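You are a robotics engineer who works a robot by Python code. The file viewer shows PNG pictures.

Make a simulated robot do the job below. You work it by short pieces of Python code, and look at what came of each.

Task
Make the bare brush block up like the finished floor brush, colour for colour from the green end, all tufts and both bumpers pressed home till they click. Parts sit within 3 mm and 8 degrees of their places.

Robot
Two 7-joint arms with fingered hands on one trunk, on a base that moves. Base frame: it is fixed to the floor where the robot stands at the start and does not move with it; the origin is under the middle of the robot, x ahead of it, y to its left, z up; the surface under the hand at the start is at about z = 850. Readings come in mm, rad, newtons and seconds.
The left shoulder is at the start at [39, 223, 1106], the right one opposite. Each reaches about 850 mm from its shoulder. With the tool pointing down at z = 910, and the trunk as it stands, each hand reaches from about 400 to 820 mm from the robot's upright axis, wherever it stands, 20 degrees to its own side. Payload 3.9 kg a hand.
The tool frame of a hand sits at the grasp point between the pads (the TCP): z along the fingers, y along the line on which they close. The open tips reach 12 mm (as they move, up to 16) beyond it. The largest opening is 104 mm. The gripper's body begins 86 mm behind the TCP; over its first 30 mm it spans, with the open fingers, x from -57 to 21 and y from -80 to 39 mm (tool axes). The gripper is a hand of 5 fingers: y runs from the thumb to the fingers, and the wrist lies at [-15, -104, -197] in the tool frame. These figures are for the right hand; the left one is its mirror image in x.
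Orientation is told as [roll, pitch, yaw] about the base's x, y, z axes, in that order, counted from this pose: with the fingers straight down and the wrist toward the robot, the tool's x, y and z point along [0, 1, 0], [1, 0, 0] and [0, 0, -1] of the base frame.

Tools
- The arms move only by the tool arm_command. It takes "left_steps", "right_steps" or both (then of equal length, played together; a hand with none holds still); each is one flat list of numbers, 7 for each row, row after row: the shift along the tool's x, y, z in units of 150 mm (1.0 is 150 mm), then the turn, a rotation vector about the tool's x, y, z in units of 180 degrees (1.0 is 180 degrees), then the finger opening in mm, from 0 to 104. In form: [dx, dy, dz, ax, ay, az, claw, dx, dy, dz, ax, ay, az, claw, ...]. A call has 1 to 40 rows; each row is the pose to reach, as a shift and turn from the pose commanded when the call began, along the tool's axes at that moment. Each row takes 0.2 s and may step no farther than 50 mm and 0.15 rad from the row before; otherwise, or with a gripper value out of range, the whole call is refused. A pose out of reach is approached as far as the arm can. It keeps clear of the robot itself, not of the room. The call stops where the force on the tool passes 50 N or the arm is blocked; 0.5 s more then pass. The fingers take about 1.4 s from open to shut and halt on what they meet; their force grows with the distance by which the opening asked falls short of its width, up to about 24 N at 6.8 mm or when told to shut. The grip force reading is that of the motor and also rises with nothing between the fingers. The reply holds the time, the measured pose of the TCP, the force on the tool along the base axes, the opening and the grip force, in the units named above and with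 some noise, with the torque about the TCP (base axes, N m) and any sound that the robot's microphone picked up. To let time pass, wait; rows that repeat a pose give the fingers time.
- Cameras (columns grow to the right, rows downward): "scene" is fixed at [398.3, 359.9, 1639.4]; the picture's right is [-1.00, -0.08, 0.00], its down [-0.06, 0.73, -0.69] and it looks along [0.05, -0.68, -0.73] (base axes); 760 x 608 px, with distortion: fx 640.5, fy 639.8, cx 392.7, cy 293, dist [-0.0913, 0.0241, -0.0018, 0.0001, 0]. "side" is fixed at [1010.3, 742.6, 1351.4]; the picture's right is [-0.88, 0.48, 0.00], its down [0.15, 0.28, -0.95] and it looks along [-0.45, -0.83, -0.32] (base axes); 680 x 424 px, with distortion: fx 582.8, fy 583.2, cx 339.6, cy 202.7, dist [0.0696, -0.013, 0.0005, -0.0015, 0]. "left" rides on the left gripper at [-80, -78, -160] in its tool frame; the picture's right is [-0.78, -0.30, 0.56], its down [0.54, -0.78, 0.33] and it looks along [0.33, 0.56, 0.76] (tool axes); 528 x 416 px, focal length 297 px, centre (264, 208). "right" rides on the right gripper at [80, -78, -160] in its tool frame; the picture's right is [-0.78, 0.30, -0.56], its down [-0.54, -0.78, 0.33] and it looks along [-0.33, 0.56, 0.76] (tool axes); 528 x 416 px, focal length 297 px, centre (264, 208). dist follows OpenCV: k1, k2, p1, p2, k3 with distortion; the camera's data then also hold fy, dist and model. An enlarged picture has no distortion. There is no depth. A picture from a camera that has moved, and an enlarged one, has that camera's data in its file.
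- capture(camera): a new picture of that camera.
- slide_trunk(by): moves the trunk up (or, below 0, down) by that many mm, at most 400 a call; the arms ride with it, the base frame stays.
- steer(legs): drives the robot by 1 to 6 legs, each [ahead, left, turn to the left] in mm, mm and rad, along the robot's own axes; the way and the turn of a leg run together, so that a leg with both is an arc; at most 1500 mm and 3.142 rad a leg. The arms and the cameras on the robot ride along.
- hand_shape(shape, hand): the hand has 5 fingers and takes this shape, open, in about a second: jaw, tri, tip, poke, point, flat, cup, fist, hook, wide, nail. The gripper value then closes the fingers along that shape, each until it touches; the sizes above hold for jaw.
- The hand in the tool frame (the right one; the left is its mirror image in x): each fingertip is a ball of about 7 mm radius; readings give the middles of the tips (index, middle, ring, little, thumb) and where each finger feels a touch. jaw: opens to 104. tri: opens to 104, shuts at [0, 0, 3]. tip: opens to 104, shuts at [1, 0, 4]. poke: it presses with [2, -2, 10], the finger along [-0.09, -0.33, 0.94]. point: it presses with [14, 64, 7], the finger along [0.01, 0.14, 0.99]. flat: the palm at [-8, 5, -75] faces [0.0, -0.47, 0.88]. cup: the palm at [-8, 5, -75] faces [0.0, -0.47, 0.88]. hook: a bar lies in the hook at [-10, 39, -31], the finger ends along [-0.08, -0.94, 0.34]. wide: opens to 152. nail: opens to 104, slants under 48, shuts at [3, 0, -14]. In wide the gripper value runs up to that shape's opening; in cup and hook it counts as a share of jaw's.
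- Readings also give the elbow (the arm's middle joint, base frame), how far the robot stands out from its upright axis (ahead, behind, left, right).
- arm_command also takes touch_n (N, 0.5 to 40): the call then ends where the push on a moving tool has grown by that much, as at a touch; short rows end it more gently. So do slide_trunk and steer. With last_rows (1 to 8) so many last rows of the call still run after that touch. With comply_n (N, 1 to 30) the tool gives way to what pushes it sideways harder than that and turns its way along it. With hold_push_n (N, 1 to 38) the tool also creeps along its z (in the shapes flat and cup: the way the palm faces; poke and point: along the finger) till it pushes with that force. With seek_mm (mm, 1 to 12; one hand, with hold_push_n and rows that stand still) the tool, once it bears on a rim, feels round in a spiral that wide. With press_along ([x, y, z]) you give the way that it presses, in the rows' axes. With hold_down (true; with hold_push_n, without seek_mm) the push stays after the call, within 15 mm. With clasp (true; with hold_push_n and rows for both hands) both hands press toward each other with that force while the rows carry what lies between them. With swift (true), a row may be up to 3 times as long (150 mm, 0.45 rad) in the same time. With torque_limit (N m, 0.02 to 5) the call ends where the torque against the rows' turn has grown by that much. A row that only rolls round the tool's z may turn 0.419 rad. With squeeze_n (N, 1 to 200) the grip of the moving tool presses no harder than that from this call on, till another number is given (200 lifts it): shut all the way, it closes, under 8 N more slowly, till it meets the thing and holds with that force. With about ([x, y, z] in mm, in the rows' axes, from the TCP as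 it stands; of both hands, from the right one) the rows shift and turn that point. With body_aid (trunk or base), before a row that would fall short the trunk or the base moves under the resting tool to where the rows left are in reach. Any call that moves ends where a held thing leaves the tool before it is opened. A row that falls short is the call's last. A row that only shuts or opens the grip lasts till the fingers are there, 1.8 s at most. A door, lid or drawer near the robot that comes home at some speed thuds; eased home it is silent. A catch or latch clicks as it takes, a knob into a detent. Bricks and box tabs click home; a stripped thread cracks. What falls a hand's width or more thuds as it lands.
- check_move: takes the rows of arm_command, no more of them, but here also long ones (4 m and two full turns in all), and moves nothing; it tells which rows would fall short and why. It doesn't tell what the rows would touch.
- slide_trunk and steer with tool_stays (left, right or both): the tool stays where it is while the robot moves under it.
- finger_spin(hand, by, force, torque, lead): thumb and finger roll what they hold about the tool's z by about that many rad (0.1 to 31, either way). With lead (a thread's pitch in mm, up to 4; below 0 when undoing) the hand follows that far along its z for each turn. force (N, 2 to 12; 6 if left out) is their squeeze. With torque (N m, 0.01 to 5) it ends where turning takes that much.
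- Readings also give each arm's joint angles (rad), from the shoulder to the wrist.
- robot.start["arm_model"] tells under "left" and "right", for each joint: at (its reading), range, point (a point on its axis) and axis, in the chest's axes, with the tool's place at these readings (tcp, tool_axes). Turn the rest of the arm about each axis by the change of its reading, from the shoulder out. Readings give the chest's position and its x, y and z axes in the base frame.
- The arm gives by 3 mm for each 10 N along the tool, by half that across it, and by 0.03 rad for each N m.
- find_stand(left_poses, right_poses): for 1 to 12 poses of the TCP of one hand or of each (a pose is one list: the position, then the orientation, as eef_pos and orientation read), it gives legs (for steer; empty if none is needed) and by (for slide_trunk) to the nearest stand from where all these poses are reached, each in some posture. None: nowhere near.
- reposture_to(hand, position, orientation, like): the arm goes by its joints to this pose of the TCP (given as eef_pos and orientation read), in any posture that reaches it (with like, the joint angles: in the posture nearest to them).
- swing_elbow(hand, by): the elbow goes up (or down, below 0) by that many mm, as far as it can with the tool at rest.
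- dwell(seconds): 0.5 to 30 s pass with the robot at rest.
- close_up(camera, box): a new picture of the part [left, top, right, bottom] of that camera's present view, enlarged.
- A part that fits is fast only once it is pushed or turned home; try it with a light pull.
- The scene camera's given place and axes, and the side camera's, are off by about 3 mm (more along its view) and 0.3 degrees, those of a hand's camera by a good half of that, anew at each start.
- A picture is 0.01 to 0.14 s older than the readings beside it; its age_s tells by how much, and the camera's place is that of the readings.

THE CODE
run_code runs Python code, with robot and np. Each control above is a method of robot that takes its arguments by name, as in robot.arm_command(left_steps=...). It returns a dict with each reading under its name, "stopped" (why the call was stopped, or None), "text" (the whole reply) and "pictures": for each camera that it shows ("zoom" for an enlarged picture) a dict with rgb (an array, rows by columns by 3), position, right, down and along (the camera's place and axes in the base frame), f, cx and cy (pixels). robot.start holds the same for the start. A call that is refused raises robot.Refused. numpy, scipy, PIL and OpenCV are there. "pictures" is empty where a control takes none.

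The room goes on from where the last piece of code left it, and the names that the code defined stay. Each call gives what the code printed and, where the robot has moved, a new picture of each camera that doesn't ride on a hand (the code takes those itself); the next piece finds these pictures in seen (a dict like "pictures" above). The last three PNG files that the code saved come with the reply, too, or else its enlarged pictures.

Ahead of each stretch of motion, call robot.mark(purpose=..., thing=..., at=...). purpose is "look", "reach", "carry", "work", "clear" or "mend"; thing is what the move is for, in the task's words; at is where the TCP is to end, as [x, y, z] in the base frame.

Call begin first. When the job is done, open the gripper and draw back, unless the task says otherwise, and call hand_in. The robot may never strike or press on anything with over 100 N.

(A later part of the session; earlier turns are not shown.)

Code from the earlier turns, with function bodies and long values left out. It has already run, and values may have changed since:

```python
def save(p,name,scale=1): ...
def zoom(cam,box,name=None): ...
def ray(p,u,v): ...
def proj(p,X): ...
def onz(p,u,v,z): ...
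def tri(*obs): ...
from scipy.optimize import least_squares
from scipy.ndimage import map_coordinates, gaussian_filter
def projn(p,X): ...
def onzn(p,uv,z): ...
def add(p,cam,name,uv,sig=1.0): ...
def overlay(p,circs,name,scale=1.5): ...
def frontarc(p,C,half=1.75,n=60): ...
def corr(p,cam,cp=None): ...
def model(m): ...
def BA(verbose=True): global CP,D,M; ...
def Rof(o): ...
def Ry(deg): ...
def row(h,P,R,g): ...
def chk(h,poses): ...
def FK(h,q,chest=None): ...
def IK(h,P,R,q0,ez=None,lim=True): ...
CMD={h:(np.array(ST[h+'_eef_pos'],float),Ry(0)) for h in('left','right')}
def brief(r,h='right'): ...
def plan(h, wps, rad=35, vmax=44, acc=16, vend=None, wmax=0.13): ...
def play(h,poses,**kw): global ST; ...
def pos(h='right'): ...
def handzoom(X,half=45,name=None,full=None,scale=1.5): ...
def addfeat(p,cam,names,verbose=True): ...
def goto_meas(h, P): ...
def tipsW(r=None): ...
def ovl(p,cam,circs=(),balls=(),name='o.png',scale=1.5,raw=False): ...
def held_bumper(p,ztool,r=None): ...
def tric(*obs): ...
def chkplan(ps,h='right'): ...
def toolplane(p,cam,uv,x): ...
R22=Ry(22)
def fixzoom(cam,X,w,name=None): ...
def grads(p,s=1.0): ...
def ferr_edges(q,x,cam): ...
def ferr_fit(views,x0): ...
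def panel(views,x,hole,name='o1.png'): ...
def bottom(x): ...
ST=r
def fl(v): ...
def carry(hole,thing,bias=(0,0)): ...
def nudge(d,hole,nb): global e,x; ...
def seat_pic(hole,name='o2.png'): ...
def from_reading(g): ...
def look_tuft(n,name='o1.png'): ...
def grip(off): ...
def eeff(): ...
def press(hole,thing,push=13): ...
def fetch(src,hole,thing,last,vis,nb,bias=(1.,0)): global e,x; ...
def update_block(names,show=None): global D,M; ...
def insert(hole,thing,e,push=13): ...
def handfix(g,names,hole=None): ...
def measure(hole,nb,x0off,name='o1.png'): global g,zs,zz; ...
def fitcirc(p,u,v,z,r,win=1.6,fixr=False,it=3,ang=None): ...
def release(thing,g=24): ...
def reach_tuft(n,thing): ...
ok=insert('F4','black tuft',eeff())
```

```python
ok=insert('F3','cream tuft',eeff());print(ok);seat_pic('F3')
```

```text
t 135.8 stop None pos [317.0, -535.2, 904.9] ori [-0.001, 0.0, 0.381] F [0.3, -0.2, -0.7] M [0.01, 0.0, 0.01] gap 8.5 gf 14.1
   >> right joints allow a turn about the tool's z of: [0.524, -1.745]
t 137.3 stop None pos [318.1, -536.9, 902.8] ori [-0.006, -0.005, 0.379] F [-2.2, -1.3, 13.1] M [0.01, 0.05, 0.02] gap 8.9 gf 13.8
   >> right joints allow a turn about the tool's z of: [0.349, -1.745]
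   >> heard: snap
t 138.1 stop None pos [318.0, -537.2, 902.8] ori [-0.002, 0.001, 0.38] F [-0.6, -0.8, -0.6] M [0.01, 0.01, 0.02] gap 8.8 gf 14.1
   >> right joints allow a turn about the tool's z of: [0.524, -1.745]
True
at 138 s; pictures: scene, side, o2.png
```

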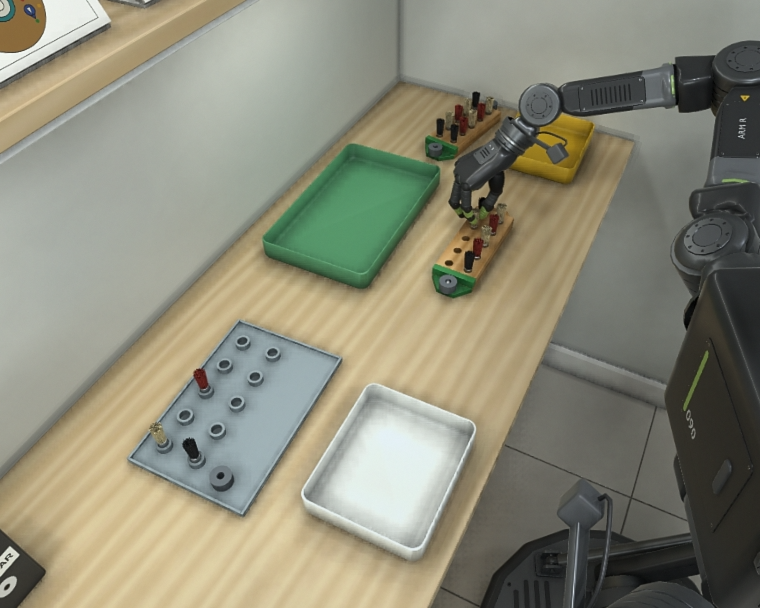

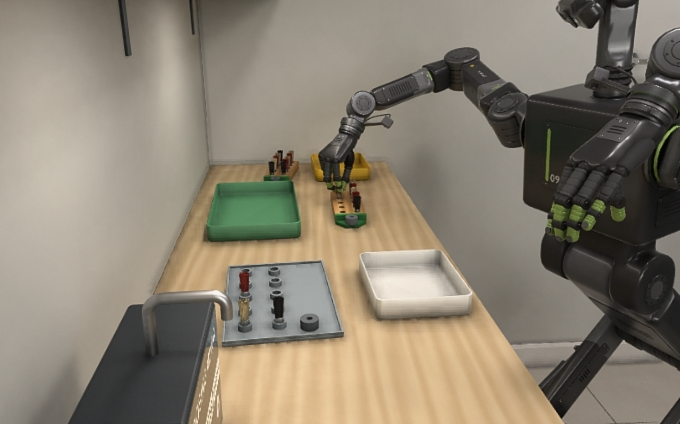

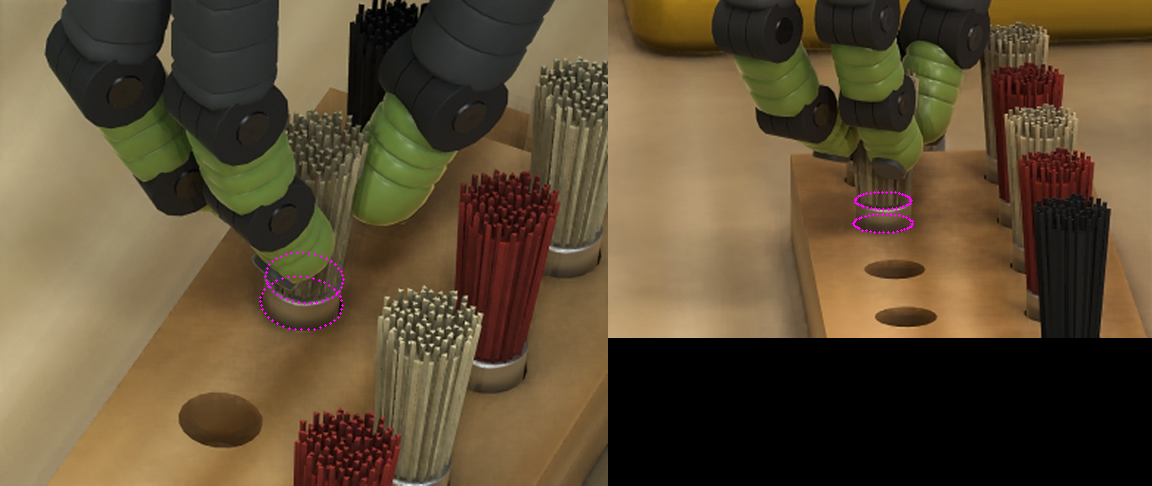

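```python
print(fetch('TF2','F2','red tuft','cream tuft',['F0','F1','F2','P0'],['F1'],bias=(1.1,.4)))
```

```text
t 139.7 stop None pos [318.4, -536.8, 902.8] ori [-0.002, 0.001, 0.38] F [0.0, -0.3, -0.4] M [0.0, 0.02, -0.03] gap 25.1 gf 0.1
   >> right joints allow a turn about the tool's z of: [0.524, -1.745]
block moved [0.23 0.2  0.07] ['F0sc', 'F1sc', 'F2sc', 'P0sc', 'F0si', 'F1si', 'F2si'] rms 0.17 total [2.43 2.2 ] -0.85
19 every row is in reach
t 144.8 stop None pos [713.7, -153.9, 897.0] ori [-0.004, 0.001, 0.38] F [-0.2, 0.6, -0.3] M [-0.01, -0.02, 0.01] gap 30.0 gf 0.2
   >> right joints allow a turn about the tool's z of: [1.396, -0.524]
[ 713.7  -155.81  897.5 ] [344.1, -312.1, 1022.0]
socket in tool: camera [ 0.11 -1.13 30.44] 2 reading [-1.27 -0.52 30.44]
t 146.4 stop None pos [713.1, -154.1, 898.1] ori [-0.004, 0.003, 0.38] F [-0.3, -0.2, -0.3] M [0.03, 0.0, 0.02] gap 7.0 gf 13.6
   >> right joints allow a turn about the tool's z of: [1.396, -0.524]
[[9.0, 8.5, 4.4], [-7.9, 9.9, 3.4], [-25.2, -7.3, -58.0], [-35.6, -8.3, -63.7], [0.7, -12.6, 2.8]]
19 every row is in reach
t 151.3 stop None pos [333.1, -503.9, 919.0] ori [-0.002, 0.001, 0.38] F [0.6, 0.5, 0.2] M [0.03, 0.03, -0.01] gap 6.8 gf 14.1
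   >> right joints allow a turn about the tool's z of: [0.349, -1.745]
[ 332.1  -504.88  919.  ] [-51.0, -527.2, 1197.8]
block moved [-0.   -0.01  0.  ] ['F0sc', 'F1sc', 'F2sc', 'P0sc', 'F0si', 'F1si', 'F2si'] rms 0.16 total [2.43 2.18] -0.85
hand cam shift [[0.41, 0.49, 0.0]]
fit -4.95 in hand [  0.07  -1.99 -22.64] bottom-hole [ 0.56 -1.11  3.88] tilt [2.17 0.47]
True
at 151 s; pictures: scene, side, o0.png, o1.png
```

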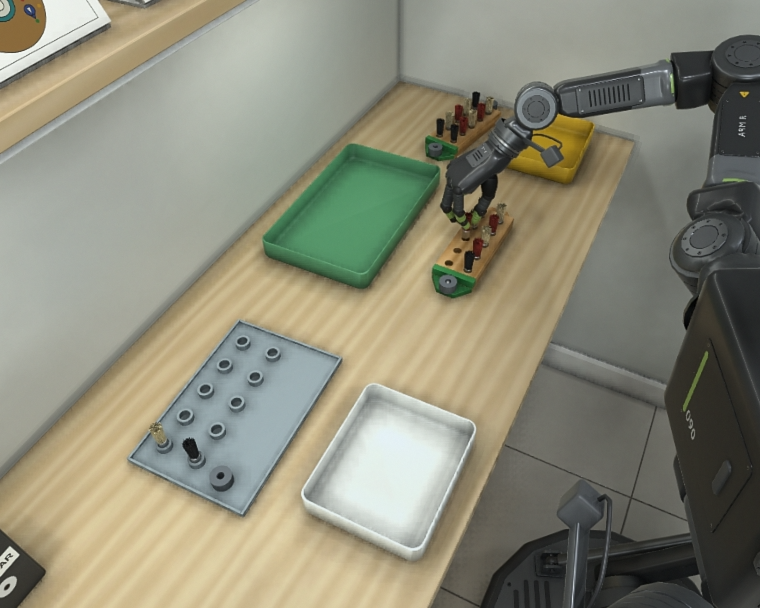

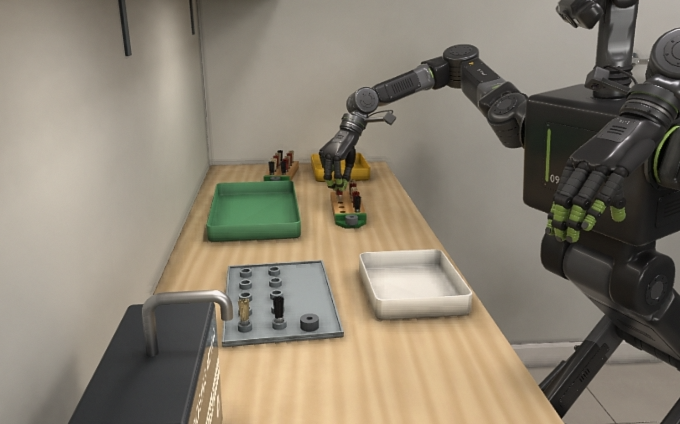

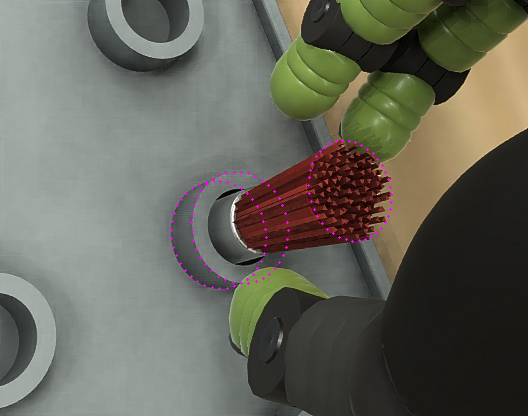

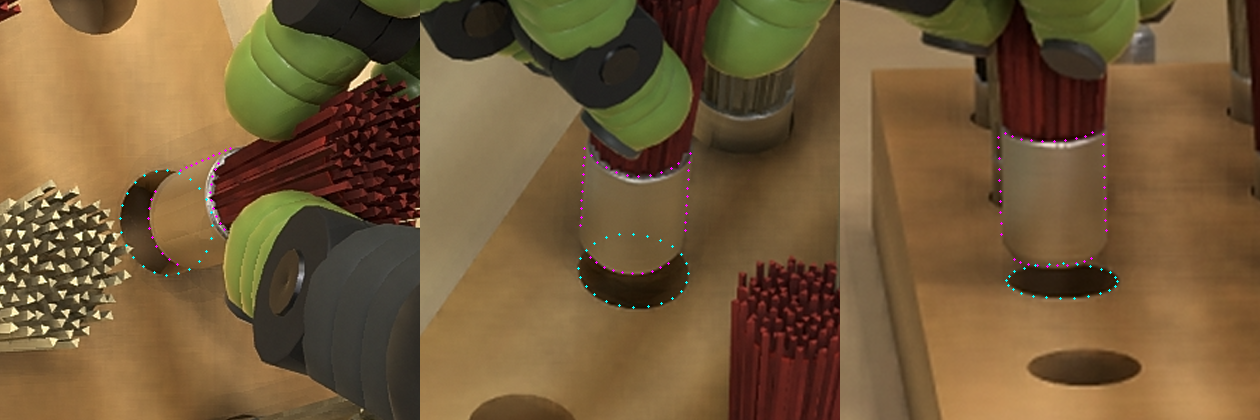

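```python
ok=insert('F2','red tuft',eeff());print(ok);seat_pic('F2')
```

```text
t 152.6 stop None pos [331.6, -503.3, 904.3] ori [-0.002, 0.001, 0.38] F [-0.2, -0.2, 0.1] M [-0.02, -0.02, 0.0] gap 6.8 gf 13.9
   >> right joints allow a turn about the tool's z of: [0.349, -1.745]
t 154.1 stop None pos [332.2, -503.7, 901.9] ori [-0.007, -0.006, 0.38] F [-3.7, -1.4, 12.8] M [-0.01, 0.01, 0.0] gap 7.0 gf 13.8
   >> right joints allow a turn about the tool's z of: [0.349, -1.92]
   >> heard: snap
t 154.8 stop None pos [330.9, -503.0, 903.0] ori [-0.006, -0.002, 0.38] F [-1.2, -0.9, -0.4] M [-0.03, -0.02, 0.0] gap 6.5 gf 13.8
   >> right joints allow a turn about the tool's z of: [0.349, -1.92]
True
at 155 s; pictures: scene, side, o2.png
```

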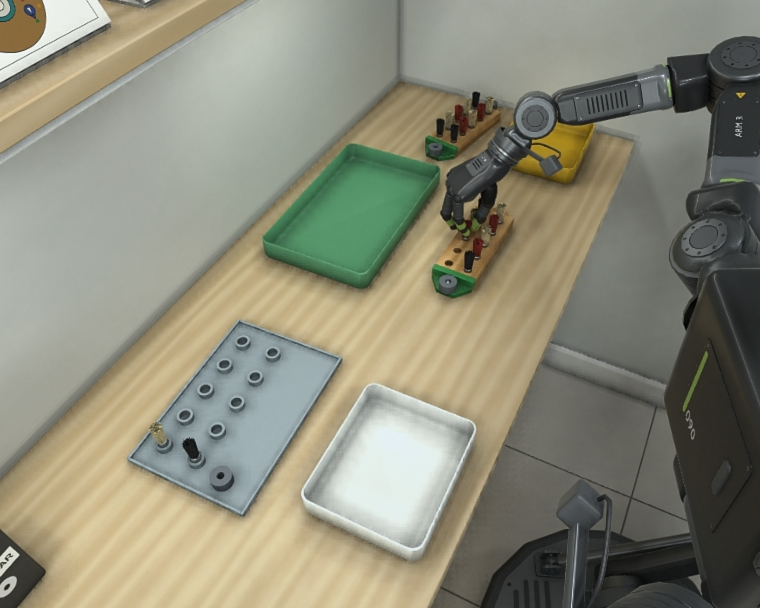

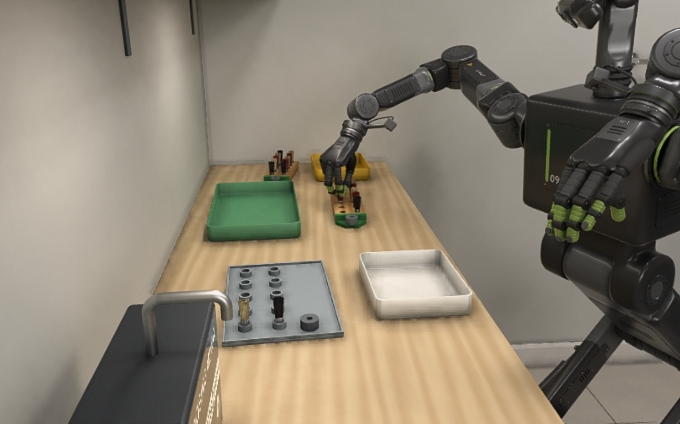

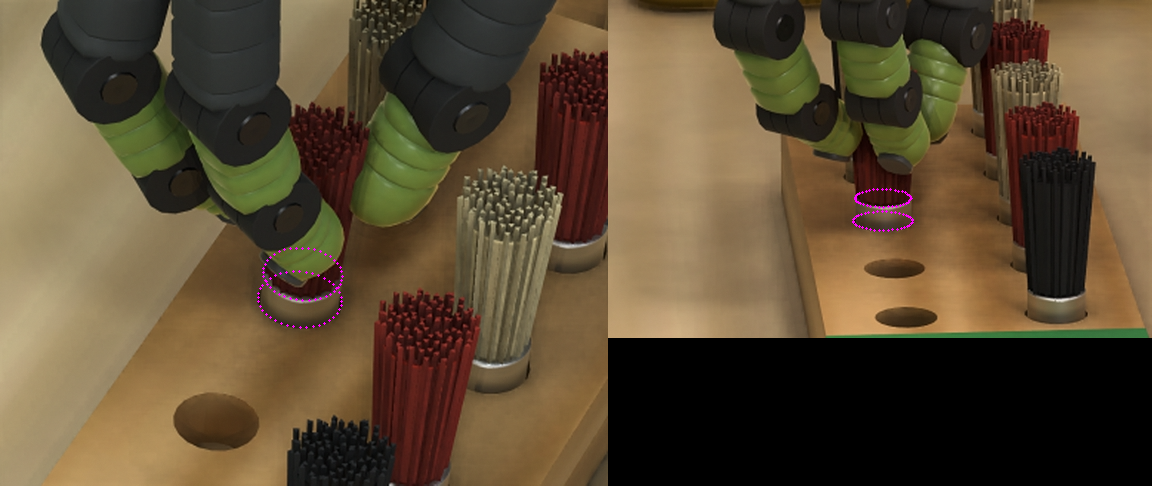

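```python
print(fetch('TF4','F1','cream tuft','red tuft',['F0','F1','P0'],['F0'],bias=(1.,.6)))
```

```text
t 156.4 stop None pos [330.4, -502.6, 903.4] ori [-0.004, -0.002, 0.38] F [-0.6, 0.5, 0.7] M [0.01, -0.01, -0.02] gap 24.1 gf 0.2
   >> right joints allow a turn about the tool's z of: [0.349, -1.92]
block moved [ 0.03  0.04 -0.03] ['F0sc', 'F1sc', 'P0sc', 'F0si', 'F1si'] rms 0.16 total [2.46 2.22] -0.87
21 every row is in reach
t 161.1 stop None pos [750.0, -59.4, 896.3] ori [-0.004, -0.001, 0.384] F [0.3, 0.2, -0.8] M [-0.03, -0.05, 0.02] gap 28.0 gf 0.0
   >> right joints allow a turn about the tool's z of: [0.698, 0.0]
[747.9  -61.84 897.5 ] [367.0, -190.6, 1082.1]
socket in tool: camera [ 0.01 -3.8  29.74] 2 reading [-0.98 -2.66 29.74]
t 163.1 stop None pos [746.7, -60.7, 898.4] ori [-0.002, -0.001, 0.384] F [-0.6, 0.1, 1.1] M [-0.03, -0.03, 0.01] gap 7.8 gf 10.3
   >> right joints allow a turn about the tool's z of: [0.698, 0.0]
[[8.7, 10.0, 3.5], [-9.6, 12.7, 4.2], [-24.7, -6.5, -59.3], [-36.5, -7.7, -65.1], [0.6, -12.4, 2.2]]
20 every row is in reach
t 167.7 stop None pos [345.9, -472.5, 919.3] ori [0.0, 0.002, 0.382] F [0.4, -0.1, -0.3] M [-0.02, -0.02, -0.02] gap 9.0 gf 13.7
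   >> right joints allow a turn about the tool's z of: [1.745, -1.92]
[ 346.79 -471.83  919.  ] [-42.4, -531.1, 1177.7]
block moved [-0.01 -0.01 -0.01] ['F0sc', 'F1sc', 'P0sc', 'F0si', 'F1si'] rms 0.15 total [2.45 2.21] -0.88
hand cam shift [[-1.88, -0.65, 0.0]]
fit -4.42 in hand [  1.7    0.15 -23.52] bottom-hole [ 0.39 -0.53  3.29] tilt [1.62 0.77]
True
at 168 s; pictures: scene, side, o0.png, o1.png
```

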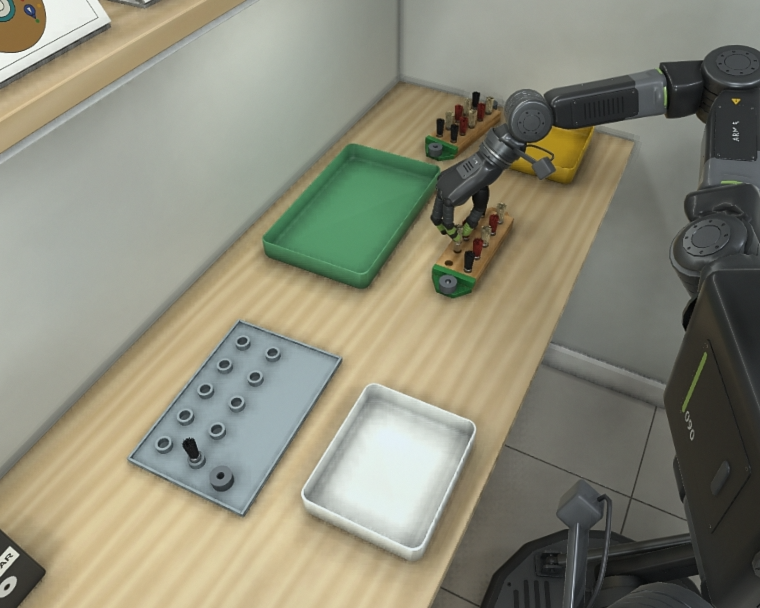

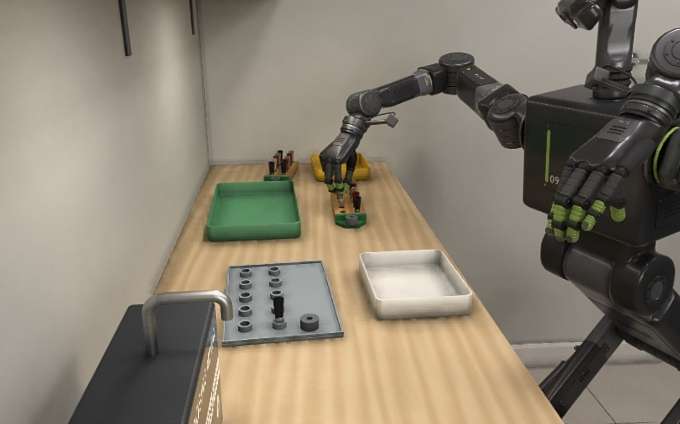

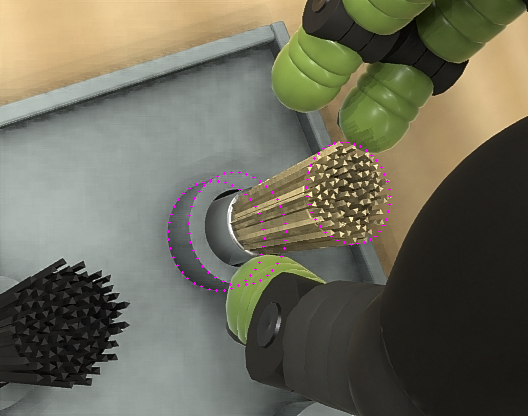

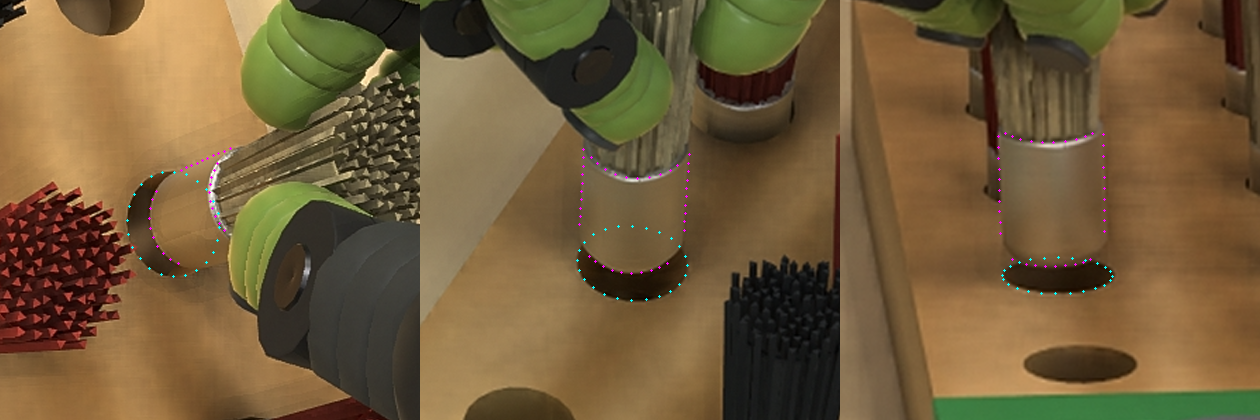

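```python
print(ST['right_joint angles'])
ok=insert('F1','cream tuft',eeff());print(ok);seat_pic('F1')
```

```text
[1.016, 1.96, -1.08, 2.014, 1.981, -0.749, -0.415]
t 169.1 stop None pos [345.6, -471.5, 905.6] ori [0.0, 0.002, 0.382] F [0.5, 0.7, 0.1] M [0.01, 0.01, -0.01] gap 9.2 gf 14.3
   >> right joints allow a turn about the tool's z of: [1.92, -2.967]
t 170.5 stop None pos [345.9, -470.4, 902.9] ori [-0.004, -0.004, 0.381] F [-0.5, -0.2, 14.2] M [-0.01, -0.01, -0.01] gap 8.4 gf 14.1
   >> right joints allow a turn about the tool's z of: [0.175, -2.967]
   >> heard: snap
t 171.2 stop None pos [346.3, -470.4, 903.5] ori [0.001, 0.003, 0.384] F [-0.2, -0.3, -1.7] M [-0.01, 0.06, 0.07] gap 7.8 gf 14.0
   >> right joints allow a turn about the tool's z of: [1.92, -2.967]
True
at 171 s; pictures: scene, side, o2.png
```

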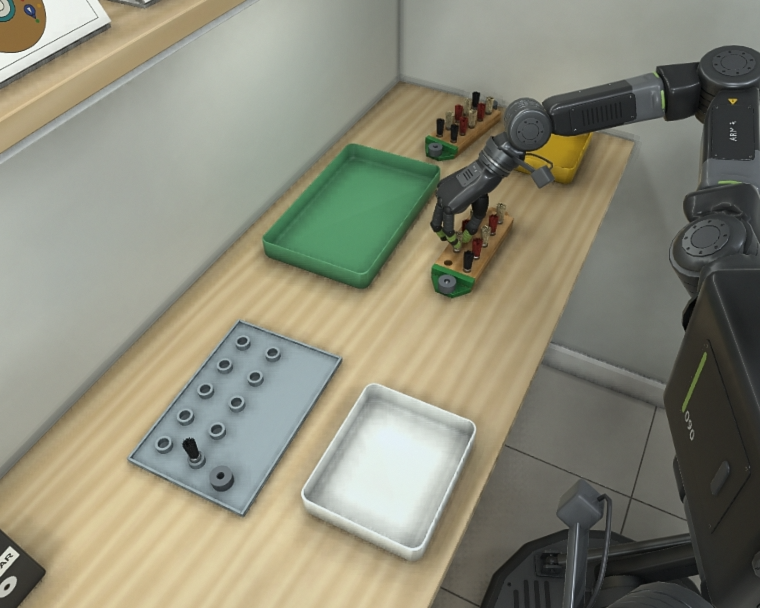

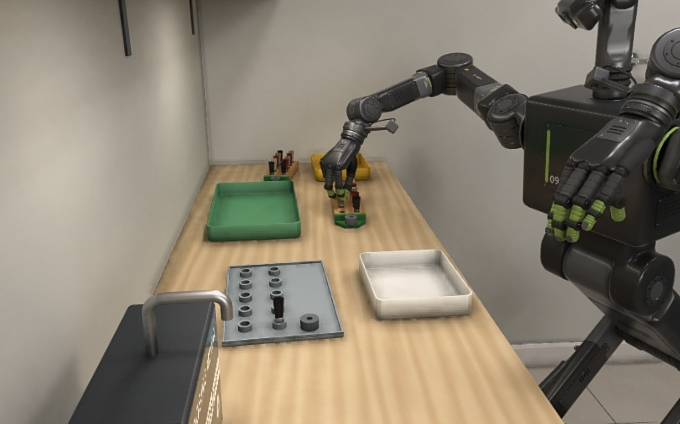

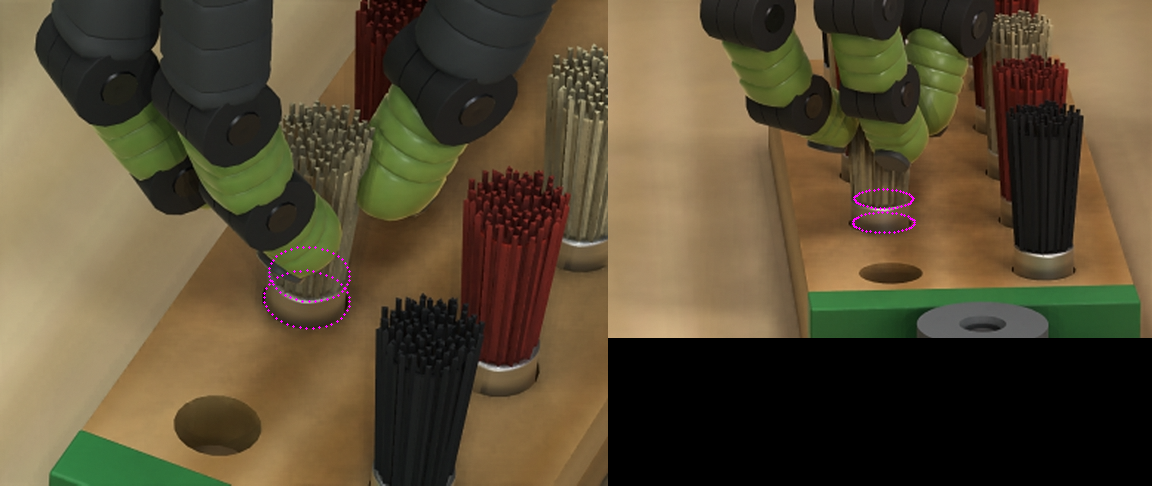

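```python
print(fetch('TN4','F0','black tuft','cream tuft',['F0','P0'],[],bias=(.8,.6)))
```

```text
t 172.9 stop None pos [346.2, -471.9, 904.6] ori [0.001, 0.002, 0.384] F [0.3, -0.3, -0.1] M [-0.01, 0.03, 0.02] gap 24.3 gf 0.0
   >> right joints allow a turn about the tool's z of: [1.92, -2.967]
block moved [ 0.9  -0.33 -1.15] ['F0sc', 'P0sc', 'F0si'] rms 0.13 total [3.36 1.88] -1.54
19 every row is in reach
t 177.8 stop None pos [696.3, -42.3, 897.8] ori [-0.001, 0.003, 0.384] F [0.3, 0.0, 0.3] M [0.01, 0.0, -0.01] gap 28.4 gf 0.1
   >> right joints allow a turn about the tool's z of: [1.222, -0.698]
[696.24 -43.04 897.5 ] [356.3, -263.2, 1031.6]
socket in tool: camera [ 1.03 -1.08 31.24] 2 reading [-0.16 -0.13 31.24]
t 179.6 stop None pos [696.0, -44.0, 897.4] ori [-0.001, 0.003, 0.384] F [0.2, 0.8, 0.6] M [-0.03, -0.02, -0.02] gap 8.8 gf 10.0
   >> right joints allow a turn about the tool's z of: [1.222, -0.698]
[[9.4, 9.5, 3.8], [-8.7, 9.7, 4.0], [-25.2, -7.2, -58.4], [-35.5, -8.1, -64.5], [-0.3, -11.6, 3.0]]
19 every row is in reach
t 184.5 stop None pos [364.0, -437.9, 919.4] ori [0.001, 0.002, 0.384] F [-0.5, 0.5, 0.1] M [0.0, 0.01, -0.03] gap 6.2 gf 9.7
   >> right joints allow a turn about the tool's z of: [1.571, -3.142]
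[ 362.91 -439.86  919.  ] [-20.0, -536.8, 1178.5]
block moved [-0.04  0.02 -0.04] ['F0sc', 'P0sc', 'F0si'] rms 0.12 total [3.32 1.9 ] -1.56
hand cam shift [[-0.51, 1.37, 0.0]]
fit -5.22 in hand [ -0.27  -0.51 -21.71] bottom-hole [-0.14  1.76  5.21] tilt [ 2.71 -0.26]
True
at 185 s; pictures: scene, side, o0.png, o1.png
```

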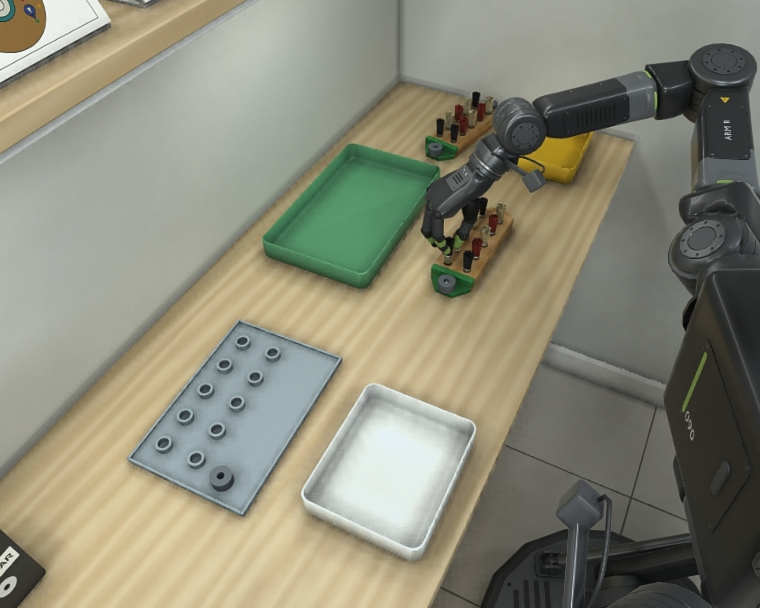

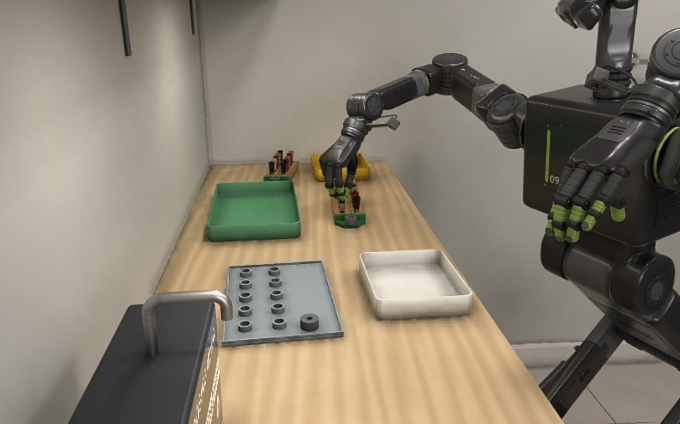

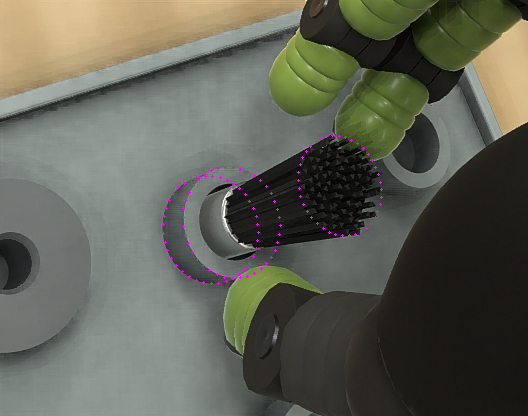

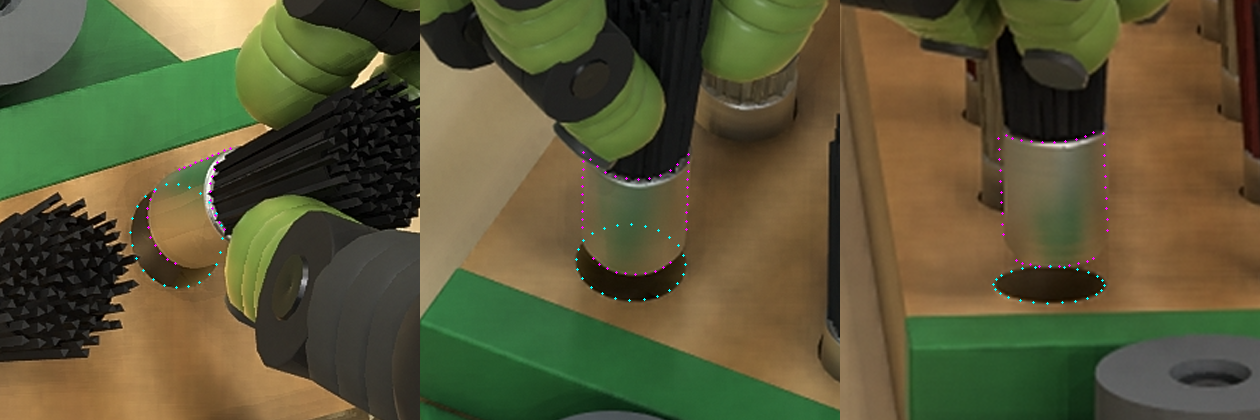

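```python
ok=insert('F0','black tuft',eeff());print(ok);seat_pic('F0')
```

```text
t 186.1 stop None pos [362.7, -439.6, 904.3] ori [0.001, 0.002, 0.384] F [0.1, -0.2, 0.7] M [0.01, 0.0, 0.03] gap 6.2 gf 10.2
   >> right joints allow a turn about the tool's z of: [1.745, -3.142]
t 187.4 stop None pos [362.0, -439.7, 899.5] ori [-0.007, -0.006, 0.382] F [-0.9, 0.0, 12.5] M [-0.02, 0.02, 0.06] gap 8.2 gf 13.7
   >> right joints allow a turn about the tool's z of: [1.745, -3.142]
   >> heard: snap
t 188.9 stop None pos [362.4, -439.0, 901.2] ori [0.0, 0.0, 0.384] F [0.6, 0.5, 0.6] M [0.0, -0.05, 0.03] gap 7.1 gf 9.6
   >> right joints allow a turn about the tool's z of: [1.745, -3.142]
True
at 189 s; pictures: scene, side, o2.png
```

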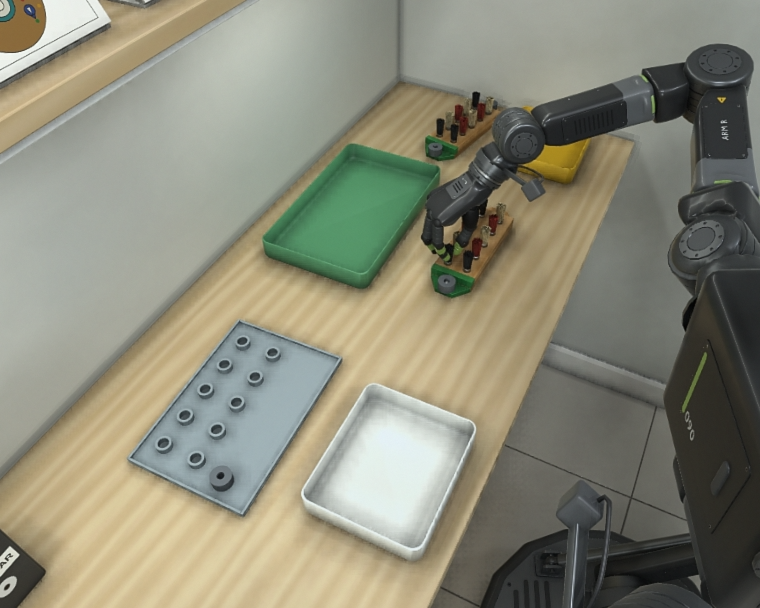

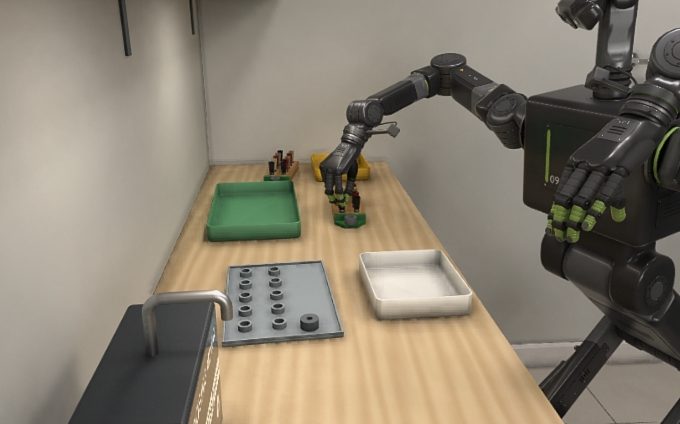

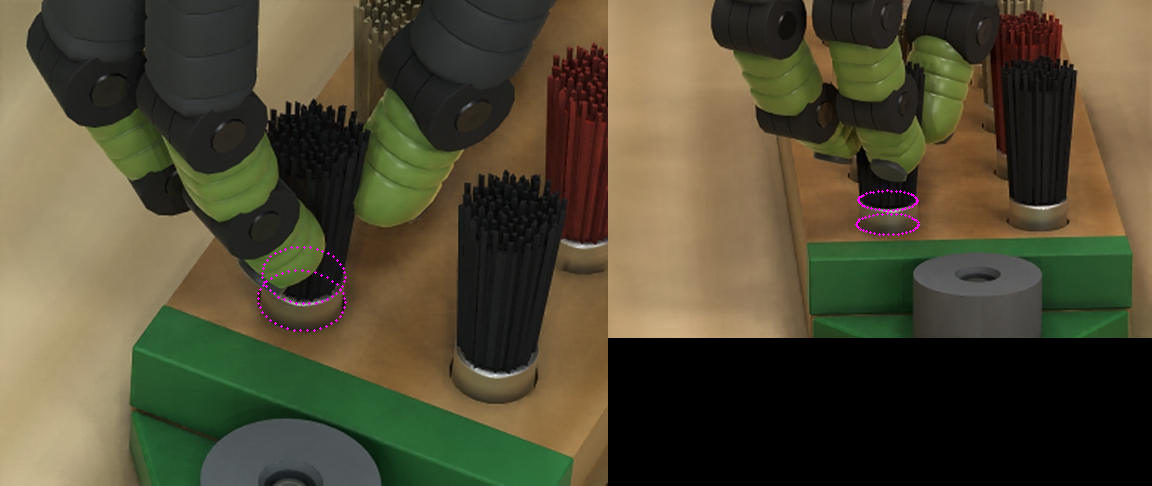

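```python
release('black tuft')
update_block(['P0'])if False else None
pa=fixzoom('scene',D['P1']+[0,20,5],40);pb=fixzoom('side',D['P1']+[0,0,5],36)
cs_=[(D['P1'],3),(D['P1']-[0,0,3],4),(D['N4'],7.4),(D['N3'],7.4),(D['F4'],7.4)]
ovl(pa,'scene',cs_,[],'o1.png',1.2);ovl(pb,'side',cs_,[],'o2.png',1.2)
R5=Ry(5);c0=CMD['right'][0].copy()
T=D['B1']-R5[:,1]*.5;T[2]=872.5
robot.mark(purpose='reach',thing='second bumper',at=fl([T[0],T[1],871]))
ps=plan('right',[([c0[0],c0[1],950],R22,24),([T[0],T[1],925],R5,41),(T,R5,41)],rad=[24,28])
s=chkplan(ps);print(len(ps),s)
if 'every row' in s:
    r=play('right',ps);print(T,r['right_fingertips'],r['right_elbow'])
    g=from_reading(handzoom(D['B1'],60));q=corr(g,'right')
    c,r_,e_=fitcirc(q,*projn(q,D['B1'])[0],D['B1'][2],15,win=2.5);W=onzn(q,c,D['B1'][2])[0]
    print('bumper in tool',R5.T@(W-pos()),r_,e_,R5.T@(D['B1']-pos()))
    ovl(g,'right',[(W,15)],[],'o3.png',1.2)
```

```text
t 190.9 stop None pos [361.9, -439.8, 902.0] ori [0.0, 0.002, 0.383] F [0.7, 0.5, -0.2] M [0.0, 0.02, 0.02] gap 24.6 gf 0.1
   >> right joints allow a turn about the tool's z of: [1.745, -3.142]
19 every row is in reach
t 196.0 stop None pos [652.7, -15.8, 871.4] ori [0.0, 0.003, 0.085] F [0.8, 1.1, -0.3] M [-0.02, -0.02, -0.02] gap 40.7 gf 0.1
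   >> right joints allow a turn about the tool's z of: [1.222, -1.396]
[653.44 -17.03 872.5 ] [[8.8, 27.0, 3.8], [-9.1, 28.3, 3.7], [-25.1, -6.6, -56.5], [-35.3, -8.4, -61.7], [0.0, -28.5, 2.8]] [347.2, -258.6, 1002.7]
bumper in tool [-0.3  -0.43 -1.19] 14.914033567770366 0.006854481102215598 [-1.29  1.13 -1.19]
at 196 s; pictures: scene, side, o1.png, o2.png, o3.png
```

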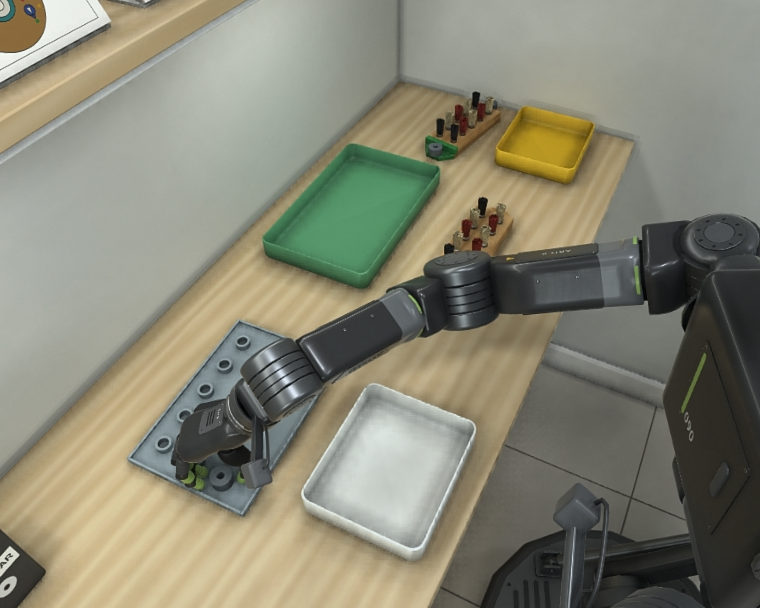

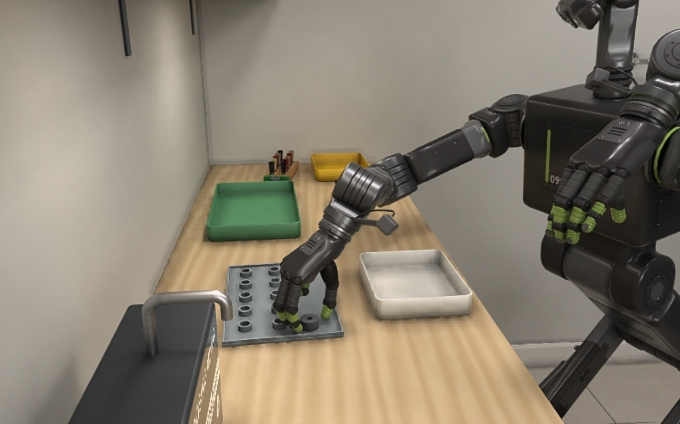

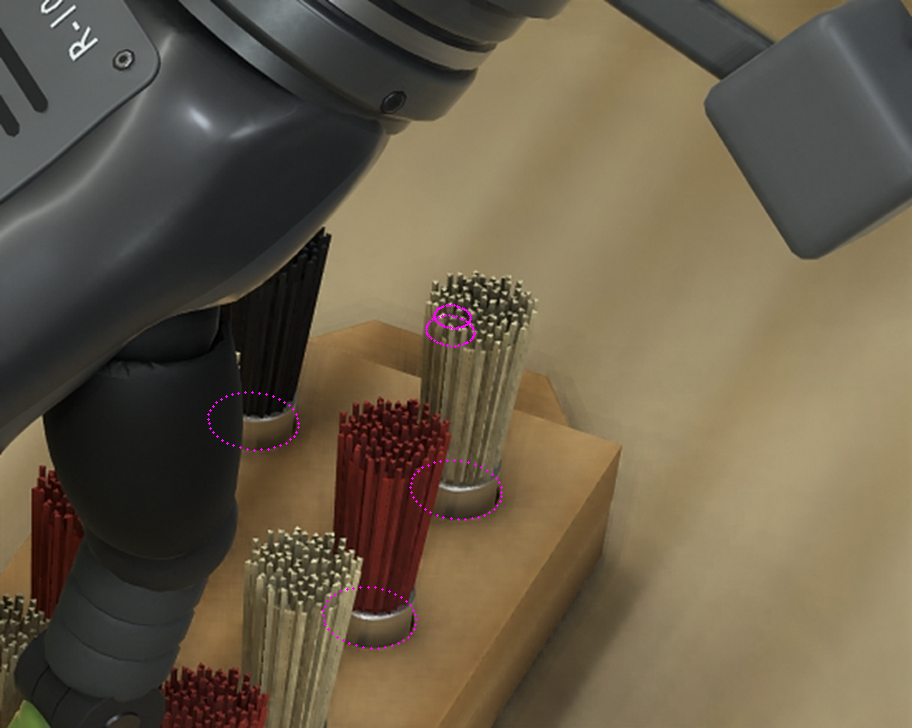

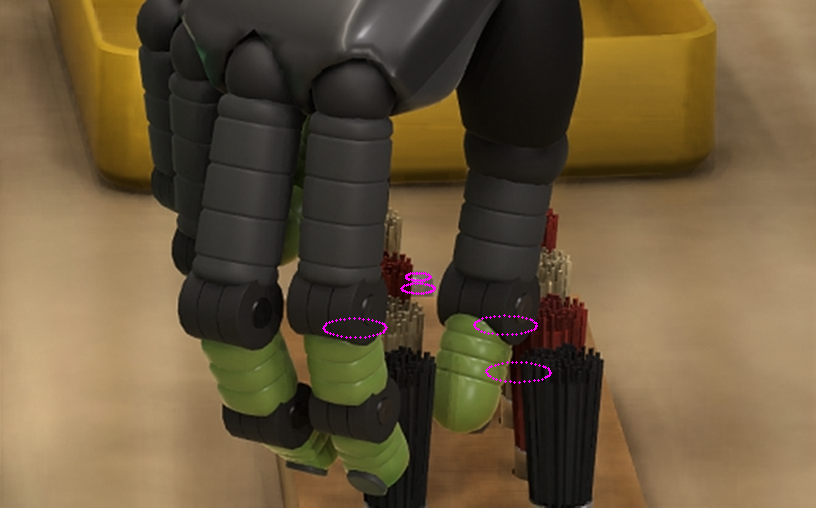

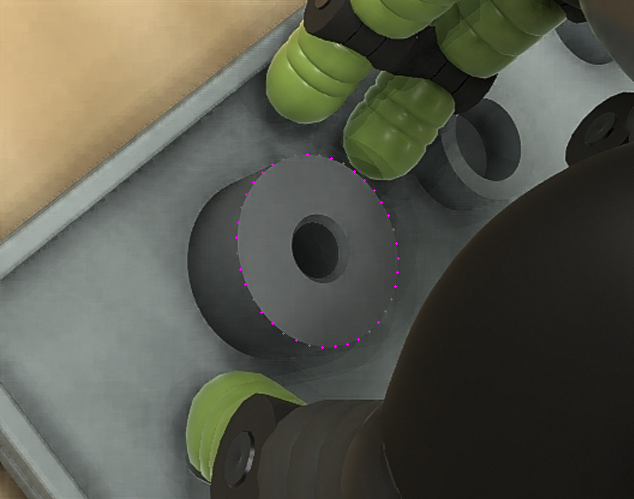

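```python
T=CMD['right'][0]+[0,0,-.7]
r=play('right',[(T,R5,0)],squeeze_n=17);print(r['right_fingertips'])
CMD['right'][0][2]=r['right_eef_pos'][2]
Rm=Ry(-36);c0=CMD['right'][0].copy()
T=D['P1']-Rm@np.array([-.6,1.0,0]);T[2]=894
robot.mark(purpose='carry',thing='second bumper',at=fl([T[0],T[1],873]))
ps=plan('right',[([c0[0],c0[1],940],R5,0),([T[0],T[1],948],Rm,0),(T,Rm,0)],rad=[45,22])
s=chkplan(ps);print(len(ps),s)
if 19<r['right_finger_gap']<28 and 'every row' in s:
    r=play('right',ps);print(T,r['right_fingertips'],r['right_elbow'])
    g=from_reading(handzoom(pos()-[0,0,10],70));zs=fixzoom('scene',D['P1']+[0,0,15],40);zz=fixzoom('side',D['P1']+[0,0,12],30)
    X=pos()+Rm@np.array([-.6,1,-3.5])
    cs_=[(D['P1'],3),(D['P1']-[0,0,14],4),(X,15),(X-[0,0,16],15)]
    ovl(g,'right',cs_,[],'o1.png');ovl(zs,'scene',cs_,[],'o2.png',1.2);ovl(zz,'side',cs_,[],'o3.png')
```

```text
t 197.4 stop None pos [652.7, -16.2, 871.7] ori [0.0, 0.003, 0.085] F [-0.6, -0.6, -0.4] M [-0.03, -0.02, -0.01] gap 23.0 gf 11.2
   >> right joints allow a turn about the tool's z of: [1.222, -1.396]
[[8.8, 17.6, 4.9], [-9.5, 17.1, 3.4], [-24.6, -6.6, -57.8], [-35.9, -8.4, -63.9], [-0.5, -20.6, 2.6]]
23 every row is in reach
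t 203.1 stop None pos [268.0, -598.9, 895.7] ori [-0.001, 0.001, -0.628] F [-0.5, -1.2, -0.1] M [-0.02, 0.02, -0.01] gap 20.7 gf 16.7
   >> right joints allow a turn about the tool's z of: [1.745, -0.175]
[ 268.04 -600.02  894.  ] [[8.7, 16.3, 3.6], [-9.5, 17.1, 3.4], [-25.1, -4.9, -64.6], [-37.0, -6.2, -69.6], [-0.1, -18.7, 4.3]] [-93.4, -496.9, 1227.0]
at 203 s; pictures: scene, side, o1.png, o2.png, o3.png
```

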